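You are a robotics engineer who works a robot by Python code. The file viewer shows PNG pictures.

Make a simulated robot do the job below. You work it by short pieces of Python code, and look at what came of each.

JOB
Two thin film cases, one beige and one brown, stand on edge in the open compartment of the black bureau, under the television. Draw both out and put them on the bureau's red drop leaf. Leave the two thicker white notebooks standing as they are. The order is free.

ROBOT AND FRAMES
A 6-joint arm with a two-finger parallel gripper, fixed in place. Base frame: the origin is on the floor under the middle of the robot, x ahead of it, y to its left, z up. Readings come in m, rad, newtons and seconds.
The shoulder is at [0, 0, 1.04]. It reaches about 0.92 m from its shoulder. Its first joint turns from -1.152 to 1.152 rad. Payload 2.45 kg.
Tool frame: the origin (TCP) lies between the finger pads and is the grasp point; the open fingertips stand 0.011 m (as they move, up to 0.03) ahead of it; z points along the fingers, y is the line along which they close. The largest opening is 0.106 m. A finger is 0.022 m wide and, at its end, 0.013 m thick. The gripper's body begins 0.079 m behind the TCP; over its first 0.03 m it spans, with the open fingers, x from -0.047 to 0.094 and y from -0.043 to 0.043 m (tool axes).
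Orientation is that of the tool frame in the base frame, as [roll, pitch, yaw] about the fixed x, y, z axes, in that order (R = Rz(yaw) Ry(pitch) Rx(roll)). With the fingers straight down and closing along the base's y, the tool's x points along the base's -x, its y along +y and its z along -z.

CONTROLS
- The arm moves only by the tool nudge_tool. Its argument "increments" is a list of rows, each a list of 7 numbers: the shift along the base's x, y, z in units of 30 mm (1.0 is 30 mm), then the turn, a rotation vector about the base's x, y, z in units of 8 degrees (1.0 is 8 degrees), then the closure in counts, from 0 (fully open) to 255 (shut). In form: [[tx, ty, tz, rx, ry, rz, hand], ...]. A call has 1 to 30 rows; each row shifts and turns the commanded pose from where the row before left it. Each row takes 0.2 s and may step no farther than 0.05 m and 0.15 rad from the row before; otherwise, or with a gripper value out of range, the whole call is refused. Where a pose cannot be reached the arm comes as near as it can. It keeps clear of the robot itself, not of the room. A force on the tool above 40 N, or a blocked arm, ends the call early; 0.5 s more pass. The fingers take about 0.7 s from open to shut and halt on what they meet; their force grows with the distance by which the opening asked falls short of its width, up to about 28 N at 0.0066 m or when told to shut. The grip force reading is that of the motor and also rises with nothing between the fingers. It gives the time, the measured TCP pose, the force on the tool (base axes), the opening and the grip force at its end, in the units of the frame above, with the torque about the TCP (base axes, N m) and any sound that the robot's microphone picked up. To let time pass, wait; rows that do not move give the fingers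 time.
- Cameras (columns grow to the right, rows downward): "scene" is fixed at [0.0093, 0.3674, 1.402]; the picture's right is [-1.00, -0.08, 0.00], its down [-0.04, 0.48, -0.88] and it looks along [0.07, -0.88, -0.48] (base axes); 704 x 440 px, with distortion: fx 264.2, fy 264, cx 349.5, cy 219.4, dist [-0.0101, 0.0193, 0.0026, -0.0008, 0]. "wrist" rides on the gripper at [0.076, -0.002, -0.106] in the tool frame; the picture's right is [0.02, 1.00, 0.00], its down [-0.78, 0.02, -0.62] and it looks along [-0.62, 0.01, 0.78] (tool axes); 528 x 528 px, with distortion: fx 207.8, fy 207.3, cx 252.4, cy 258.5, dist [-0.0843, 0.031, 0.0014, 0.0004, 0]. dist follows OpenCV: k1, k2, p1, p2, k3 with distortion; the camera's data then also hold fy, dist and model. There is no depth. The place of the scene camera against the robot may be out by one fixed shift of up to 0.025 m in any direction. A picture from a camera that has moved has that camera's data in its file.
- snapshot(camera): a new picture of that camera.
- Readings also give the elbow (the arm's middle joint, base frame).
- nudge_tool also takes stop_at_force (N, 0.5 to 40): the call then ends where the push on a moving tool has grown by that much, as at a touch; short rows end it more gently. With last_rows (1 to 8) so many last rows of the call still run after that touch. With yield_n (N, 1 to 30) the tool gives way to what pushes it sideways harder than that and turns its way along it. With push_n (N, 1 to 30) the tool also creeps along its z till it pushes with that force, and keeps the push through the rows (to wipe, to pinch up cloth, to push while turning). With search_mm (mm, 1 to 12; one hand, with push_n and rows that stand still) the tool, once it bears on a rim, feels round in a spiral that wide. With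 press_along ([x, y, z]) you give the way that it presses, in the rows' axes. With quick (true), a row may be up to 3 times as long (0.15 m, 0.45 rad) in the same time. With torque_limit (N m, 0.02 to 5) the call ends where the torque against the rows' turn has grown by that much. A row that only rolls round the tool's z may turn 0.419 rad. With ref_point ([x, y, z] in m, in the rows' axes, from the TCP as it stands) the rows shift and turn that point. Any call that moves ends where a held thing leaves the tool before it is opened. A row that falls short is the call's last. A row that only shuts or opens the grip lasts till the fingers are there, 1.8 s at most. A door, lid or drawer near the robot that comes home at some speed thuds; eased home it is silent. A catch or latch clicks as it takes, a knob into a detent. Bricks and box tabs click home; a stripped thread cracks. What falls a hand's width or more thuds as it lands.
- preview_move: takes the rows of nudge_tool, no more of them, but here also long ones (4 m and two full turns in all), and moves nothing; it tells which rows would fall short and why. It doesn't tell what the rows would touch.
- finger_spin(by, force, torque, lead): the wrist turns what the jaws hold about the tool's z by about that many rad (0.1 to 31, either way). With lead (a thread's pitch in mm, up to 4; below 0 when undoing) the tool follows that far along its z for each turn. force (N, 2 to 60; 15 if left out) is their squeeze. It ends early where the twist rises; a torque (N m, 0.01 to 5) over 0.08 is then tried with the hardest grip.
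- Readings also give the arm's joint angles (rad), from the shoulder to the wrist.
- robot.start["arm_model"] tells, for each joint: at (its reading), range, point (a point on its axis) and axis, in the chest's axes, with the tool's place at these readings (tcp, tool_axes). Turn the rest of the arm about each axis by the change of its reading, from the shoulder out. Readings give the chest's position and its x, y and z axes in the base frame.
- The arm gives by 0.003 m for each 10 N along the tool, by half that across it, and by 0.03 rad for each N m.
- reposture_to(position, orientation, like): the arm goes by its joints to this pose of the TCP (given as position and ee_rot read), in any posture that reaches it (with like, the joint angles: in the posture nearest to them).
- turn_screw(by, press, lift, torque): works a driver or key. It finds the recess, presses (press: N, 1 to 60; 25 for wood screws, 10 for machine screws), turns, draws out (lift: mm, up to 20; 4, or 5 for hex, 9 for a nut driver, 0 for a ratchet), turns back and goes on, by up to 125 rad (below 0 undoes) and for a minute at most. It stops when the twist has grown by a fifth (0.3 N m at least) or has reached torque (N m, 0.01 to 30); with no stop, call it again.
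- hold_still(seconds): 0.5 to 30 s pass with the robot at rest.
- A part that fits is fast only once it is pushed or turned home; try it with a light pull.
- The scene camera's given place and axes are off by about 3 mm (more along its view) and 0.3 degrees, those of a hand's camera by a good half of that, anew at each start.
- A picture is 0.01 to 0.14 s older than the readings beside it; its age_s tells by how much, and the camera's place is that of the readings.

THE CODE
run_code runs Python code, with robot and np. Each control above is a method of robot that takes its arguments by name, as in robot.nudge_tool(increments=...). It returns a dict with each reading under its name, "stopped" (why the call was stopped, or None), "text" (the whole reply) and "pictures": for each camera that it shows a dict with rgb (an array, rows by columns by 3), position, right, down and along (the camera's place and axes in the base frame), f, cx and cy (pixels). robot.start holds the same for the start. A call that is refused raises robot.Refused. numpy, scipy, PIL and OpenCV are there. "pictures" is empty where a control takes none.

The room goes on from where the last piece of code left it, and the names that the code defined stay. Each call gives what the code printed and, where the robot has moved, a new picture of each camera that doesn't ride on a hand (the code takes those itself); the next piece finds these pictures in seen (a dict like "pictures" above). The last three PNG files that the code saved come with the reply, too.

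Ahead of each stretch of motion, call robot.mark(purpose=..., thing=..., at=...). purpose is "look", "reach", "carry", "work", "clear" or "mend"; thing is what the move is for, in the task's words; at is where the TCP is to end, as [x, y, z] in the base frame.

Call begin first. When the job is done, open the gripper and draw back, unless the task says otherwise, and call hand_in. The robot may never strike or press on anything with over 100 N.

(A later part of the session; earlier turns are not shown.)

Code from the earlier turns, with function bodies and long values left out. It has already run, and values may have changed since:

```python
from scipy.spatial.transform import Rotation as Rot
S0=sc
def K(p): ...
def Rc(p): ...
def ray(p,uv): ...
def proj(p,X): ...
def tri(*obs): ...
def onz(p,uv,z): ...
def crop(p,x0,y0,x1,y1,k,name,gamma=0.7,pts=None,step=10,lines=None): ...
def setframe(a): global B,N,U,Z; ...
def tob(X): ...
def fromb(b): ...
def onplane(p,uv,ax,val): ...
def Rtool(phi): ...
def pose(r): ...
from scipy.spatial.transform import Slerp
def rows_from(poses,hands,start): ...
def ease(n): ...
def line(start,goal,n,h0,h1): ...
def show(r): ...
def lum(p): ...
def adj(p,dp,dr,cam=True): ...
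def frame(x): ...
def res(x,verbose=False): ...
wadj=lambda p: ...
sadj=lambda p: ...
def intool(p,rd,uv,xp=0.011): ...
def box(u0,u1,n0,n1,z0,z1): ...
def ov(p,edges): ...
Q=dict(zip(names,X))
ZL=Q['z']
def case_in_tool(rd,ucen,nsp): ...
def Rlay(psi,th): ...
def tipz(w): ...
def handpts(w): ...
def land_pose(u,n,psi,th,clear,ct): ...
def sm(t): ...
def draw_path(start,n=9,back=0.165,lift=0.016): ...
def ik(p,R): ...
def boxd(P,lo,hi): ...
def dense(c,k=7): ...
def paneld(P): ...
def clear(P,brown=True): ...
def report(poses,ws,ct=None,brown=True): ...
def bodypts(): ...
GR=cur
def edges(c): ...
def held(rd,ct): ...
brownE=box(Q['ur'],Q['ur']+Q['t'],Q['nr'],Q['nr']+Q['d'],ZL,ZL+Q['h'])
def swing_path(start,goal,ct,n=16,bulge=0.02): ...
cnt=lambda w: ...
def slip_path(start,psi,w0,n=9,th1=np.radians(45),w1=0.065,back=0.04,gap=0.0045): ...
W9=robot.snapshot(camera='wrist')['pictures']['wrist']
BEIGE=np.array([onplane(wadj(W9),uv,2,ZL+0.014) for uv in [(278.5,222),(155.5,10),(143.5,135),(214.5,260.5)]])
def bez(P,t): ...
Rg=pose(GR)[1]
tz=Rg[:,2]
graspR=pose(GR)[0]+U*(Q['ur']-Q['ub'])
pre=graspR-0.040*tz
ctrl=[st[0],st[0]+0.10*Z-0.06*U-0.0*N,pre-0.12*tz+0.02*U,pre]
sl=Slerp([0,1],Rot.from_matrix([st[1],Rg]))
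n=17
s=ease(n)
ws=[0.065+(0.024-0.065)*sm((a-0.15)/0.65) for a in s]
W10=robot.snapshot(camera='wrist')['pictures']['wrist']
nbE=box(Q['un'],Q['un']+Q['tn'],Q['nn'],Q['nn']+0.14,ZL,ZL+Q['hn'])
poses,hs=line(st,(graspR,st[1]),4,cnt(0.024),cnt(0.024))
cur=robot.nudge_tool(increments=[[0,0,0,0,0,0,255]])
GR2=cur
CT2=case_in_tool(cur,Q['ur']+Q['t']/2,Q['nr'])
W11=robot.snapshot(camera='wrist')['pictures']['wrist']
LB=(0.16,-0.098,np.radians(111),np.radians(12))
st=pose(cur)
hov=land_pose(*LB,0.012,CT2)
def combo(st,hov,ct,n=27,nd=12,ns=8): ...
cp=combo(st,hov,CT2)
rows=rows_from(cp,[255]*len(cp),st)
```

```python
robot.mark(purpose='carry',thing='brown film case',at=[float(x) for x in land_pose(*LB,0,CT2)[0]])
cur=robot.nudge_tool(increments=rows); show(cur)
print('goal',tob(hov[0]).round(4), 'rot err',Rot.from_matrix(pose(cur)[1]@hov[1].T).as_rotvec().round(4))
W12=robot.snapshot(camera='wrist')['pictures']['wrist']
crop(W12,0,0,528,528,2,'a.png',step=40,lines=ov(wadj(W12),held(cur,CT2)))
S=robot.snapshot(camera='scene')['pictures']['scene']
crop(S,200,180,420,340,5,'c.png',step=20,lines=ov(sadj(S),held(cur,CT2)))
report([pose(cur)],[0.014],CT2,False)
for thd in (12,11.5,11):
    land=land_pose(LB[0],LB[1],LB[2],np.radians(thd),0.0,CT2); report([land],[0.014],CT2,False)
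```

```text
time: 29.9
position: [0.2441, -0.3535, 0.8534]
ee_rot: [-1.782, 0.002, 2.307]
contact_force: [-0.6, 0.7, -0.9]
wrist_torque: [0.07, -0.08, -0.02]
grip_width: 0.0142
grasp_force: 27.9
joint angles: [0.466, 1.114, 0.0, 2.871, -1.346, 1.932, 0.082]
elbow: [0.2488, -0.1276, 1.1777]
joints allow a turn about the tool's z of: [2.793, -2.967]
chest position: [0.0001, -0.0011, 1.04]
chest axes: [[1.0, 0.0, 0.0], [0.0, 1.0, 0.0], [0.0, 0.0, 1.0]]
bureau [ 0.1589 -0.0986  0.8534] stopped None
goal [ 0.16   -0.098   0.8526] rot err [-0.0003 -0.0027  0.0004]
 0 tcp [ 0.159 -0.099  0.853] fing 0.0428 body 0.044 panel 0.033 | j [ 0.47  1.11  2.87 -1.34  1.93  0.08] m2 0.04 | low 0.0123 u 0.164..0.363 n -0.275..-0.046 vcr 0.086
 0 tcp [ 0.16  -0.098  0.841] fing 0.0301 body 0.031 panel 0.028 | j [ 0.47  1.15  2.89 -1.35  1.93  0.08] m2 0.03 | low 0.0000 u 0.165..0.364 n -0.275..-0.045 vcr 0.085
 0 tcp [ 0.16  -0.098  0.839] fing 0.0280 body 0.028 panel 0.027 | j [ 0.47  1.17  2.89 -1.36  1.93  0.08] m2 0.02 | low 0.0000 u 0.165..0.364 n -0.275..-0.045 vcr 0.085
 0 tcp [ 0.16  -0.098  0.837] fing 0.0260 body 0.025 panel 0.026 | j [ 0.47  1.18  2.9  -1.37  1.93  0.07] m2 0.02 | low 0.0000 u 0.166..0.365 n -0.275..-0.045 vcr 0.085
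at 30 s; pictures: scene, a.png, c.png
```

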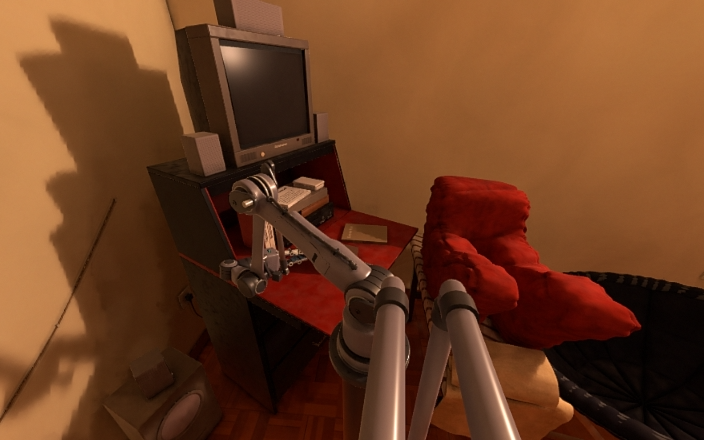

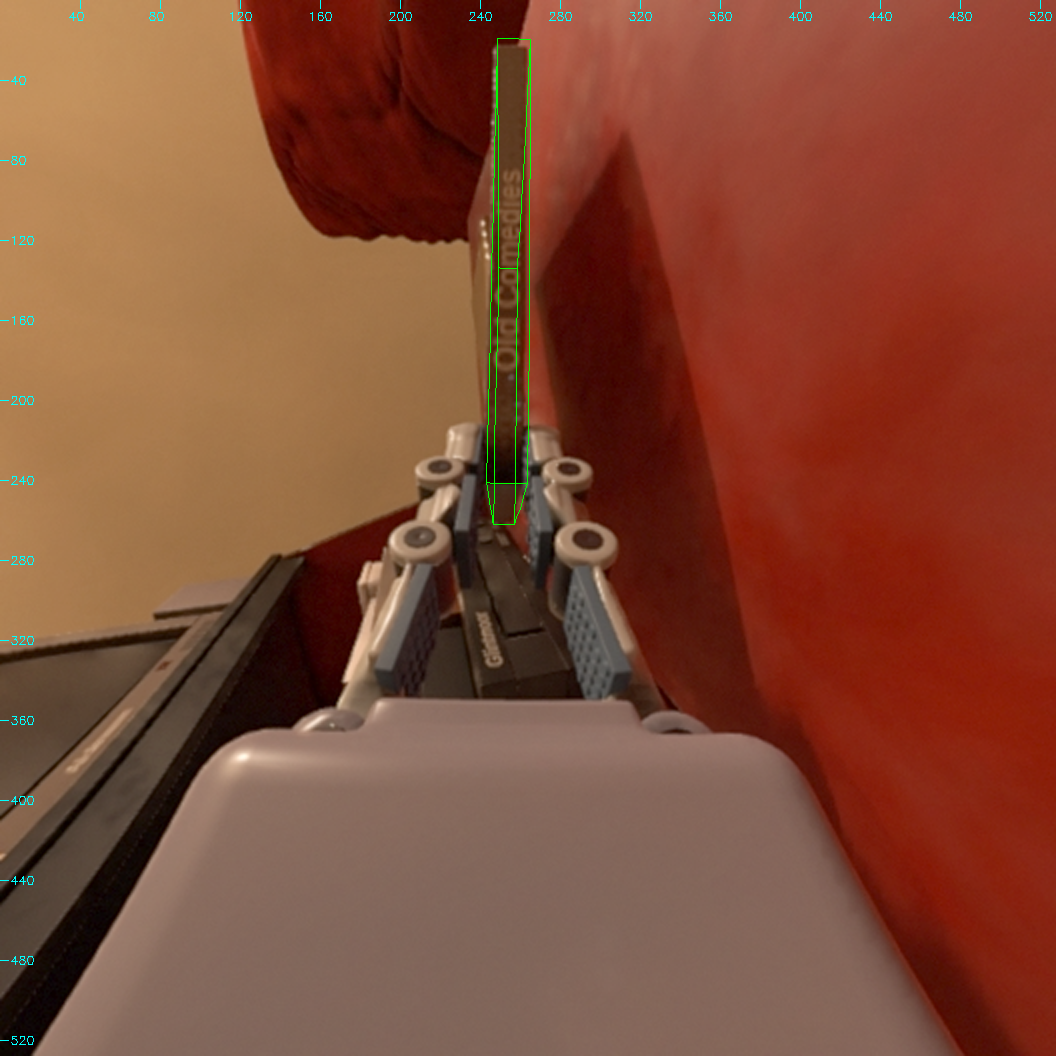

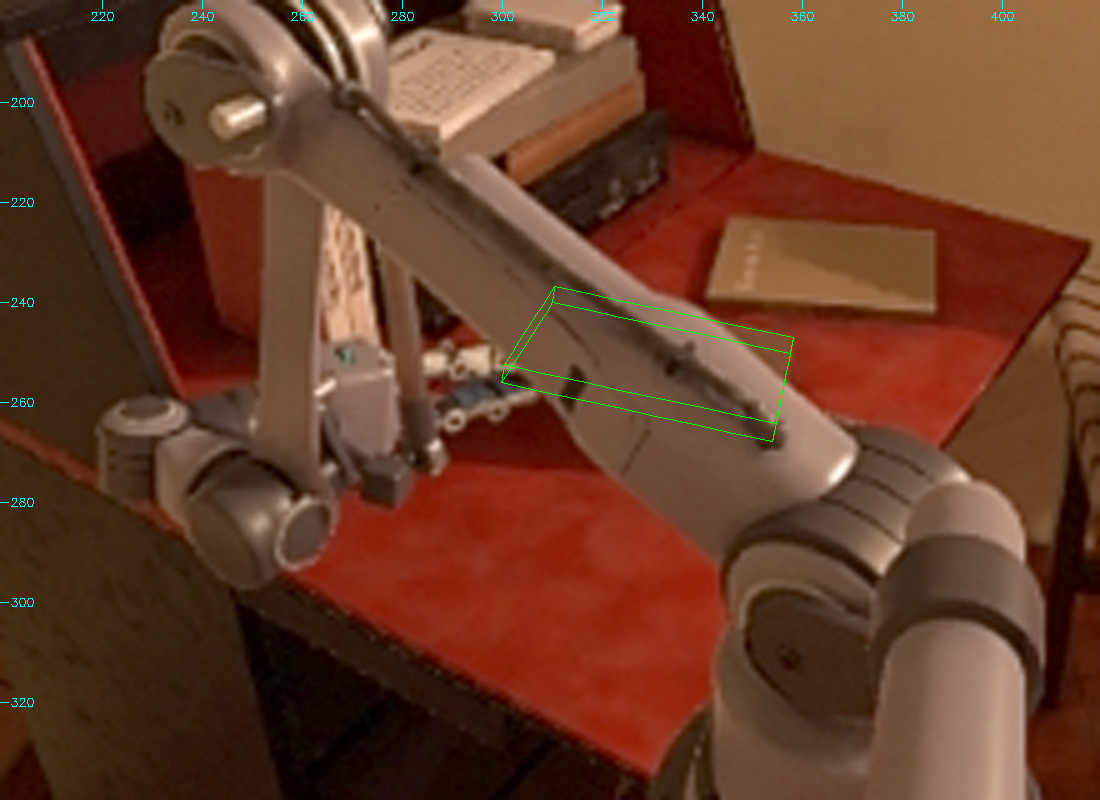

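```python
st=pose(cur); land=land_pose(LB[0],LB[1],LB[2],np.radians(11.5),-0.0005,CT2)
poses,hs=line(st,land,4,255,255); rows=rows_from(poses,hs,st)
pv=robot.preview_move(increments=rows)['text']; print(pv); assert 'every row' in pv
cur=robot.nudge_tool(increments=rows,stop_at_force=2); show(cur)
report([pose(cur)],[0.014],CT2,False)
hp,nf=handpts(0.014); g=(pose(cur)[0]+hp[:nf]@pose(cur)[1].T)[:,2].min()-ZL
w0=0.014+2*(g-0.005)/np.cos(np.radians(11.5)); print(w0); report([pose(cur)],[w0],None,False)
ps,ws=slip_path(pose(cur),LB[2],w0,w1=0.067); report(ps,ws,None,False)
rows=rows_from(ps,[cnt(w) for w in ws],pose(cur)); print(robot.preview_move(increments=rows)['text'])
W13=robot.snapshot(camera='wrist')['pictures']['wrist']
crop(W13,180,0,400,380,3,'a.png',step=40,lines=ov(wadj(W13),held(cur,CT2)))
```

```text
every row is in reach
time: 31.3
position: [0.2447, -0.3552, 0.8386]
ee_rot: [-1.763, -0.004, 2.306]
contact_force: [0.6, 0.0, 0.2]
wrist_torque: [-0.12, 0.2, 0.0]
grip_width: 0.0142
grasp_force: 27.8
joint angles: [0.468, 1.173, 0.0, 2.897, -1.363, 1.932, 0.07]
elbow: [0.257, -0.1283, 1.1595]
joints allow a turn about the tool's z of: [2.793, -2.967]
chest position: [0.0001, -0.0011, 1.04]
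chest axes: [[1.0, 0.0, 0.0], [0.0, 1.0, 0.0], [0.0, 0.0, 1.0]]
bureau [ 0.1602 -0.0973  0.8386] stopped None
 0 tcp [ 0.16  -0.097  0.839] fing 0.0279 body 0.027 panel 0.026 | j [ 0.47  1.17  2.89 -1.37  1.93  0.07] m2 0.02 | low 0.0021 u 0.166..0.365 n -0.274..-0.045 vcr 0.085
0.060791400728508575
 0 tcp [ 0.16  -0.097  0.839] fing 0.0060 body 0.027 panel 0.026 | j [ 0.47  1.17  2.89 -1.37  1.93  0.07] m2 0.02
 0 tcp [ 0.162 -0.098  0.838] fing 0.0057 body 0.031 panel 0.029 | j [ 0.47  1.14  2.89 -1.32  1.92  0.09] m2 0.03
 1 tcp [ 0.164 -0.099  0.839] fing 0.0051 body 0.037 panel 0.031 | j [ 0.49  1.1   2.87 -1.25  1.9   0.11] m2 0.04
 2 tcp [ 0.166 -0.1    0.839] fing 0.0046 body 0.045 panel 0.036 | j [ 0.51  1.04  2.85 -1.17  1.88  0.13] m2 0.07
 3 tcp [ 0.165 -0.099  0.84 ] fing 0.0045 body 0.053 panel 0.042 | j [ 0.52  0.97  2.82 -1.08  1.85  0.15] m2 0.10
 4 tcp [ 0.162 -0.098  0.84 ] fing 0.0045 body 0.062 panel 0.046 | j [ 0.54  0.91  2.79 -0.99  1.82  0.16] m2 0.13
 5 tcp [ 0.157 -0.096  0.839] fing 0.0045 body 0.069 panel 0.047 | j [ 0.55  0.86  2.76 -0.9   1.8   0.18] m2 0.16
 6 tcp [ 0.152 -0.094  0.839] fing 0.0045 body 0.074 panel 0.047 | j [ 0.56  0.83  2.73 -0.84  1.78  0.19] m2 0.18
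 7 tcp [ 0.148 -0.093  0.838] fing 0.0045 body 0.077 panel 0.046 | j [ 0.56  0.81  2.72 -0.79  1.77  0.19] m2 0.20
 8 tcp [ 0.147 -0.092  0.838] fing 0.0045 body 0.079 panel 0.047 | j [ 0.57  0.79  2.71 -0.77  1.76  0.19] m2 0.21
every row is in reach
at 31 s; pictures: scene, a.png
```

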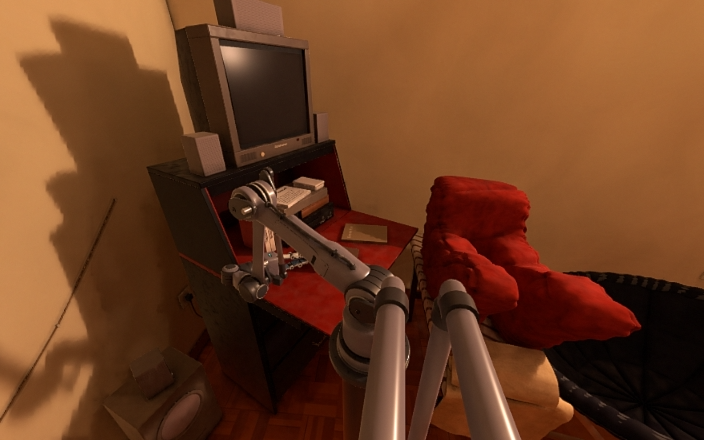

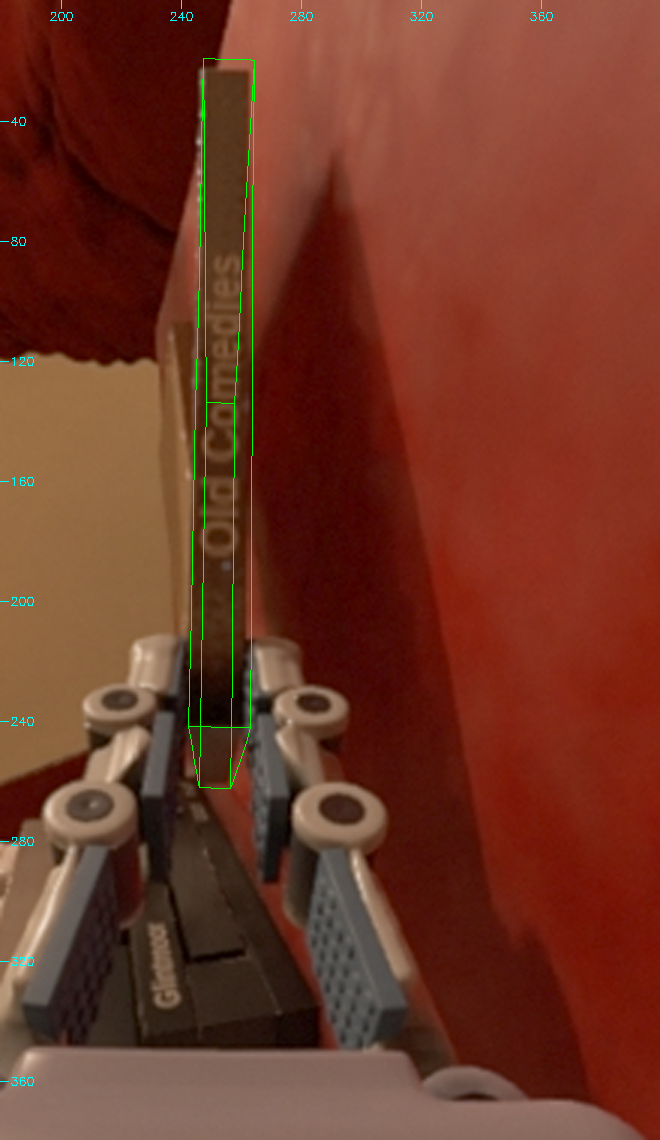

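```python
ps,ws=slip_path(pose(cur),LB[2],w0,w1=0.067,gap=0.0055); rows=rows_from(ps,[cnt(w) for w in ws],pose(cur))
robot.mark(purpose='clear',thing='brown film case',at=[float(x) for x in ps[-1][0]])
cur=robot.nudge_tool(increments=[[0,0,0,0,0,0,cnt(w0)]]); show(cur)
W14=robot.snapshot(camera='wrist')['pictures']['wrist']
crop(W14,180,0,400,380,3,'a.png',step=40)
assert cur['grip_width']>0.055 and np.linalg.norm(cur['contact_force'])<3
cur=robot.nudge_tool(increments=rows,stop_at_force=6); show(cur)
W15=robot.snapshot(camera='wrist')['pictures']['wrist']
crop(W15,0,0,528,528,2,'b.png',step=40)
```

```text
time: 32.2
position: [0.2443, -0.3555, 0.8373]
ee_rot: [-1.772, 0.0, 2.304]
contact_force: [0.4, -0.4, -0.6]
mean force: [-0.2, -0.07, -0.15]
wrist_torque: [0.01, -0.02, 0.0]
grip_width: 0.0607
grasp_force: 0.3
joint angles: [0.469, 1.168, 0.0, 2.892, -1.354, 1.93, 0.077]
elbow: [0.2559, -0.1307, 1.1621]
joints allow a turn about the tool's z of: [2.793, -2.967]
chest position: [0.0001, -0.0011, 1.04]
chest axes: [[1.0, 0.0, 0.0], [0.0, 1.0, 0.0], [0.0, 0.0, 1.0]]
bureau [ 0.1606 -0.0975  0.8373] stopped None
time: 34.5
position: [0.2554, -0.3452, 0.8384]
ee_rot: [-2.363, 0.001, 2.301]
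contact_force: [-0.1, 0.4, 0.3]
wrist_torque: [-0.01, 0.0, -0.03]
grip_width: 0.0661
grasp_force: 0.0
joint angles: [0.571, 0.789, 0.0, 2.705, -0.759, 1.759, 0.195]
elbow: [0.1885, -0.1185, 1.2628]
joints allow a turn about the tool's z of: [2.793, -3.142]
chest position: [0.0001, -0.0011, 1.04]
chest axes: [[1.0, 0.0, 0.0], [0.0, 1.0, 0.0], [0.0, 0.0, 1.0]]
bureau [ 0.1464 -0.0923  0.8384] stopped None
at 34 s; pictures: scene, a.png, b.png
```

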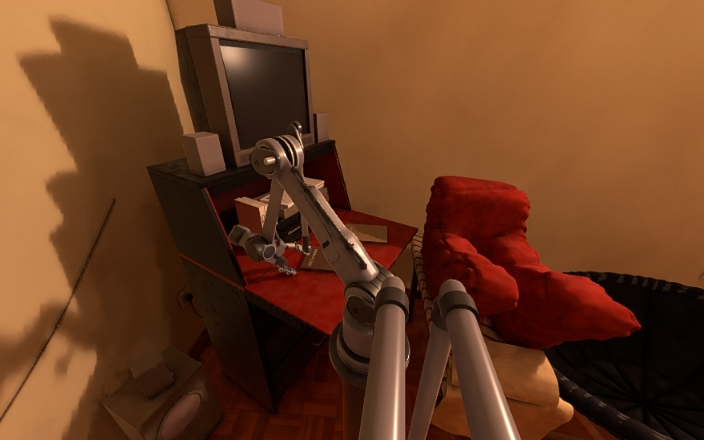

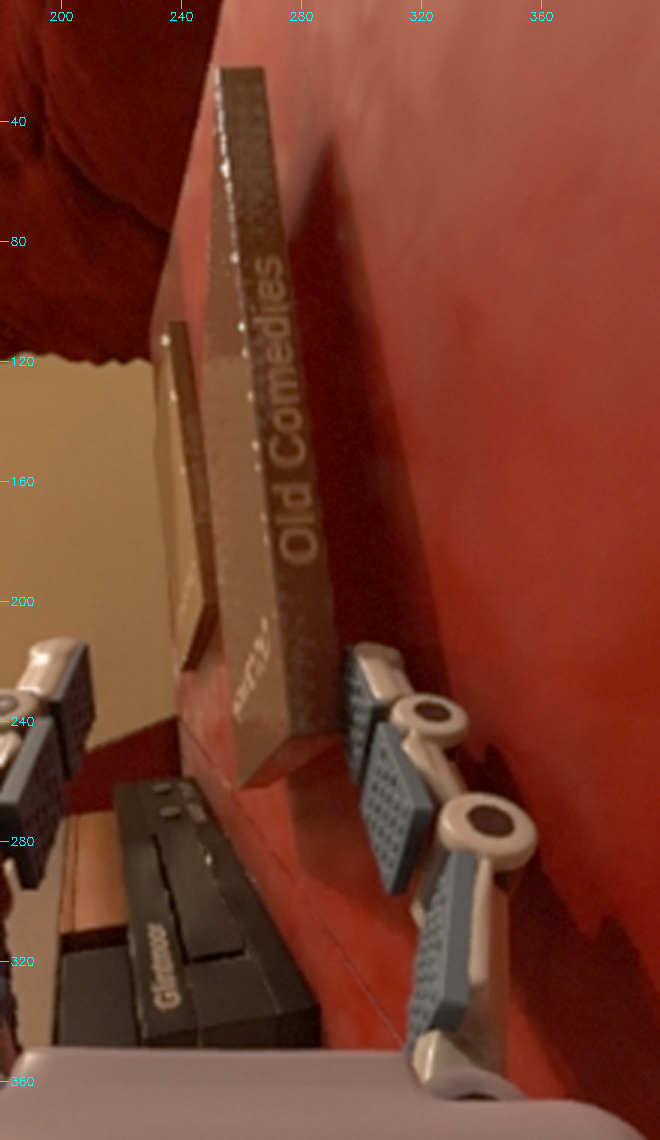

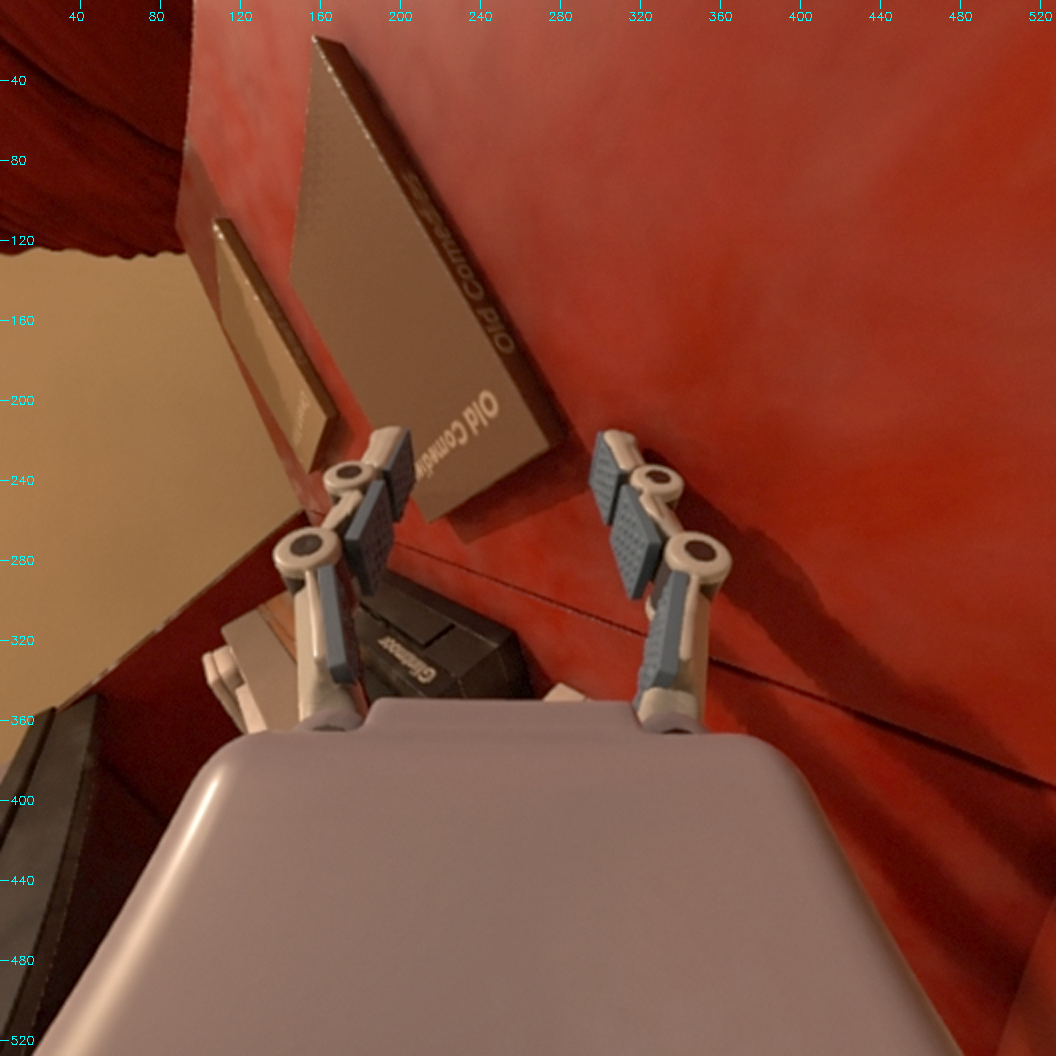

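```python
st=pose(cur); goal=(fromb([0.02,-0.12,1.01]),Rlay(LB[2],np.radians(55)))
poses,hs=line(st,goal,9,cnt(0.067),0)
ws=[0.067+(0.106-0.067)*sm((a-0.1)/0.7) for a in ease(9)]
report(poses,ws,None,False); rows=rows_from(poses,[cnt(w) for w in ws],st)
pv=robot.preview_move(increments=rows)['text']; print(pv); assert 'every row' in pv
robot.mark(purpose='clear',thing='brown film case',at=[float(x) for x in goal[0]])
cur=robot.nudge_tool(increments=rows); show(cur)
W16=robot.snapshot(camera='wrist')['pictures']['wrist']
S=robot.snapshot(camera='scene')['pictures']['scene']
BROWN=np.array([onplane(wadj(W15),uv,2,ZL+0.014) for uv in [(276,223.5),(156.5,18),(144.5,137),(214.5,260.5)]]); print(BROWN.round(3))
crop(W16,0,0,528,528,2,'a.png',step=40,lines=ov(wadj(W16),nbE))
crop(S,200,160,430,340,5,'b.png',step=20,lines=ov(sadj(S),nbE))
crop(S0,200,160,430,340,5,'c.png',step=20,lines=ov(sadj(S0),nbE))
```

```text
0 tcp [ 0.137 -0.094  0.851] fing 0.0181 body 0.094 panel 0.048 | j [ 0.55  0.74  2.67 -0.75  1.77  0.21] m4 0.24
 1 tcp [ 0.124 -0.097  0.868] fing 0.0356 body 0.113 panel 0.053 | j [ 0.53  0.67  2.63 -0.73  1.78  0.23] m4 0.23
 2 tcp [ 0.109 -0.101  0.889] fing 0.0559 body 0.135 panel 0.062 | j [ 0.5   0.59  2.57 -0.7   1.79  0.26] m4 0.22
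 3 tcp [ 0.092 -0.104  0.912] fing 0.0784 body 0.160 panel 0.073 | j [ 0.47  0.5   2.49 -0.67  1.81  0.28] m4 0.20
 4 tcp [ 0.074 -0.108  0.936] fing 0.1024 body 0.186 panel 0.085 | j [ 0.44  0.42  2.41 -0.64  1.82  0.32] m4 0.19
 5 tcp [ 0.057 -0.112  0.959] fing 0.1260 body 0.211 panel 0.096 | j [ 0.41  0.34  2.32 -0.61  1.83  0.35] m4 0.18
 6 tcp [ 0.042 -0.115  0.98 ] fing 0.1479 body 0.234 panel 0.107 | j [ 0.38  0.28  2.24 -0.59  1.84  0.38] m4 0.17
 7 tcp [ 0.029 -0.118  0.998] fing 0.1661 body 0.253 panel 0.117 | j [ 0.35  0.23  2.17 -0.57  1.85  0.4 ] m4 0.16
 8 tcp [ 0.02 -0.12  1.01] fing 0.1791 body 0.266 panel 0.125 | j [ 0.33  0.2   2.12 -0.55  1.85  0.42] m4 0.16
every row is in reach
time: 36.6
position: [0.2873, -0.2199, 1.0102]
ee_rot: [-2.531, 0.0, 2.31]
contact_force: [-0.1, 0.3, -0.7]
wrist_torque: [0.01, 0.0, -0.03]
grip_width: 0.106
grasp_force: 0.1
joint angles: [0.333, 0.194, 0.0, 2.124, -0.552, 1.848, 0.419]
elbow: [0.0585, -0.0225, 1.3464]
joints allow a turn about the tool's z of: [2.443, -3.316]
chest position: [0.0001, -0.0011, 1.04]
chest axes: [[1.0, 0.0, 0.0], [0.0, 1.0, 0.0], [0.0, 0.0, 1.0]]
bureau [ 0.0202 -0.1204  1.0102] stopped None
[[ 0.162 -0.096  0.798]
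 [ 0.242 -0.271  0.798]
 [ 0.36  -0.218  0.798]
 [ 0.283 -0.044  0.798]]
at 37 s; pictures: scene, a.png, b.png, c.png
```

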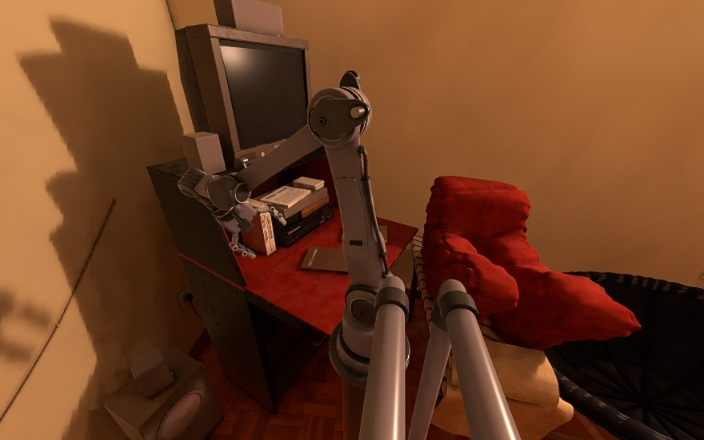

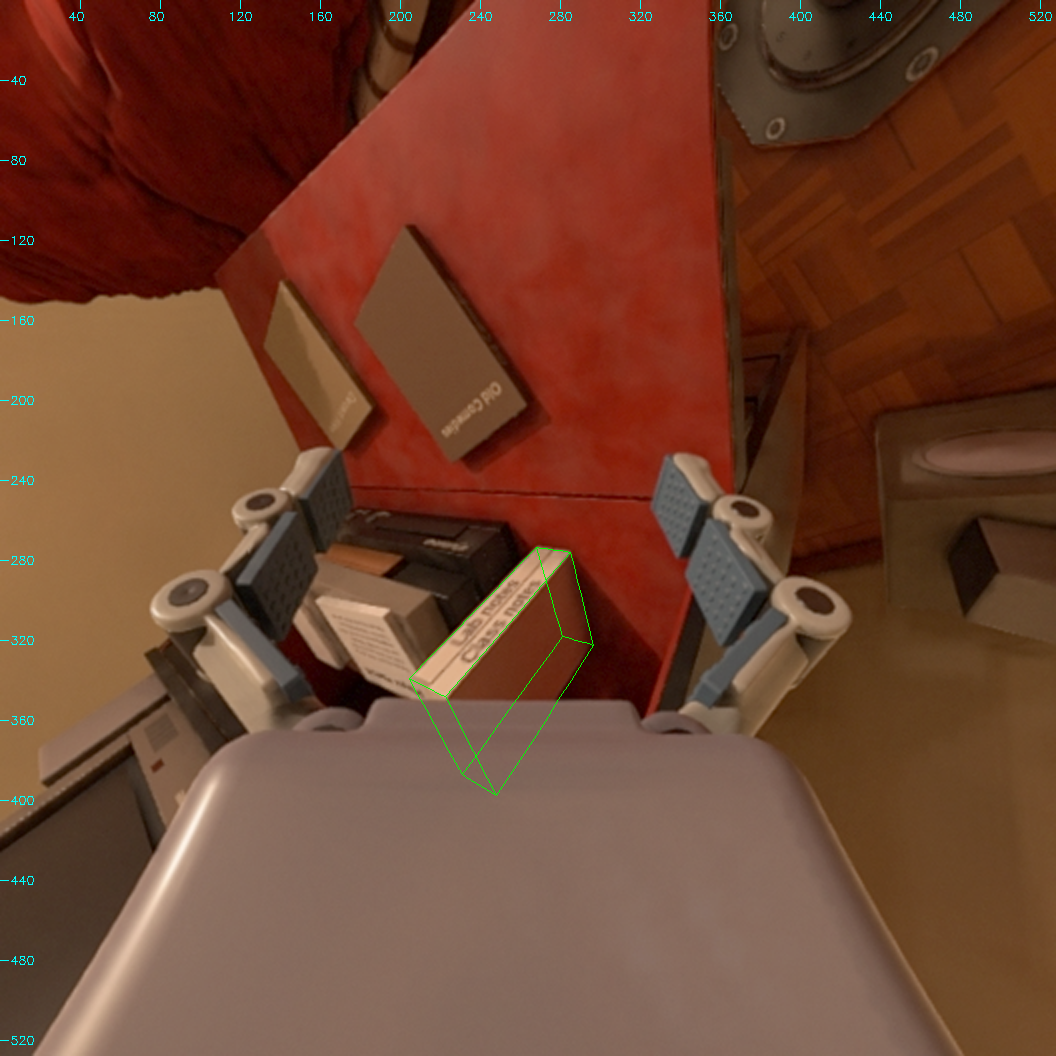

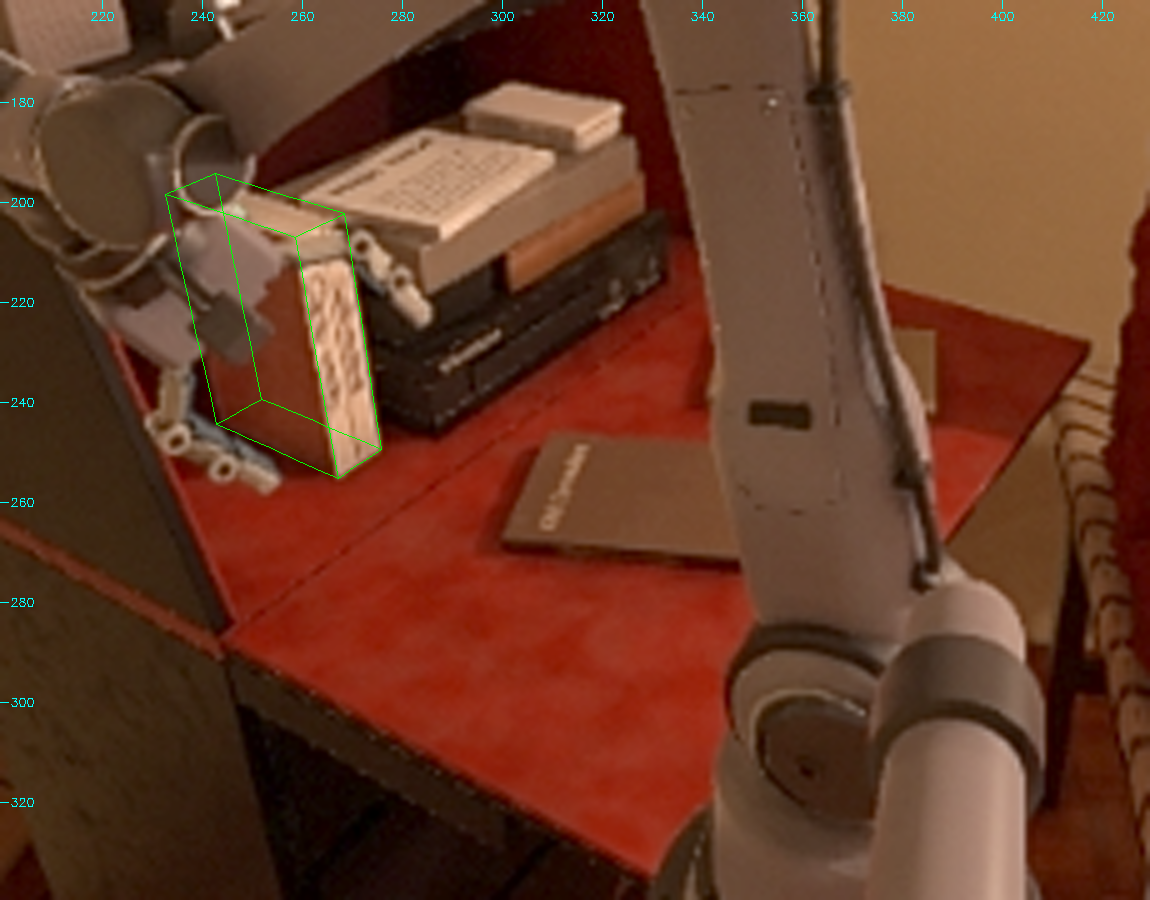

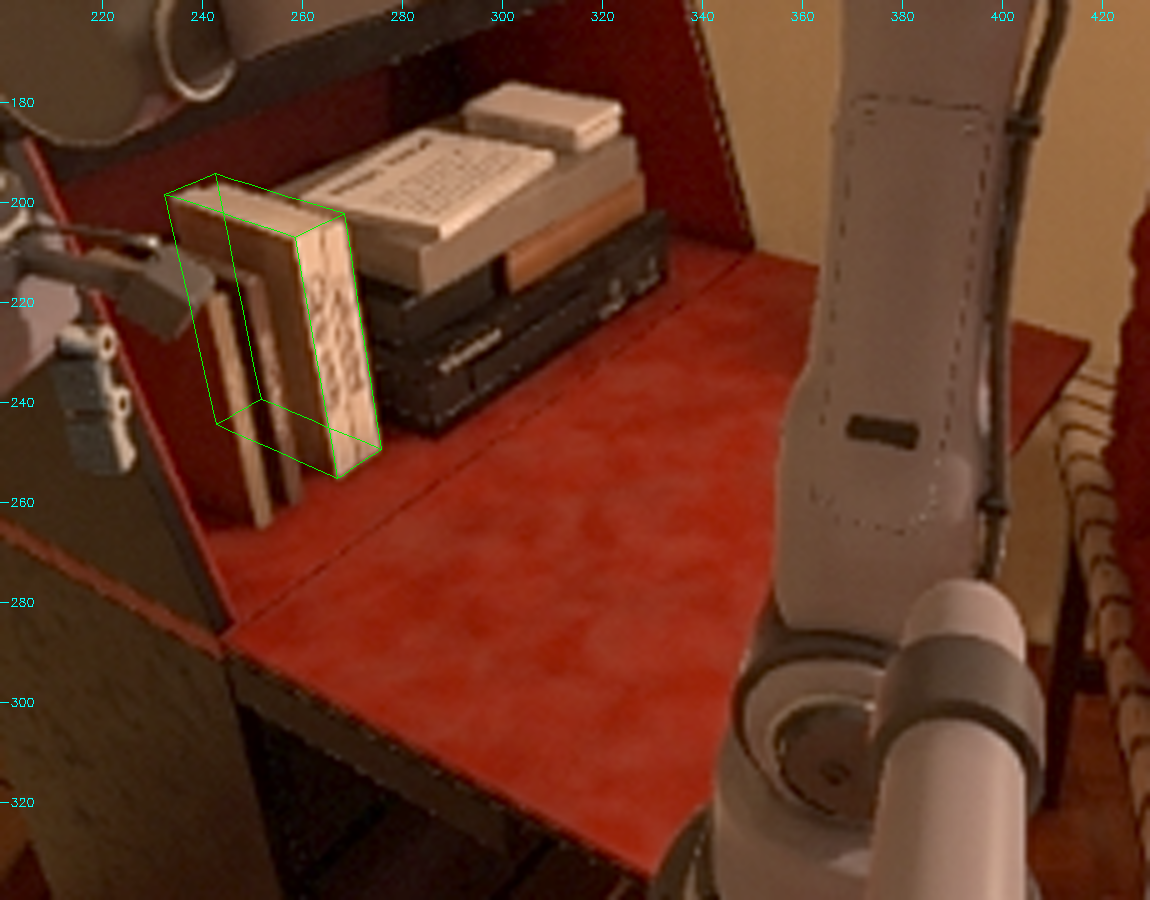

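Request:
hand_in()

```text
Handed in.
```

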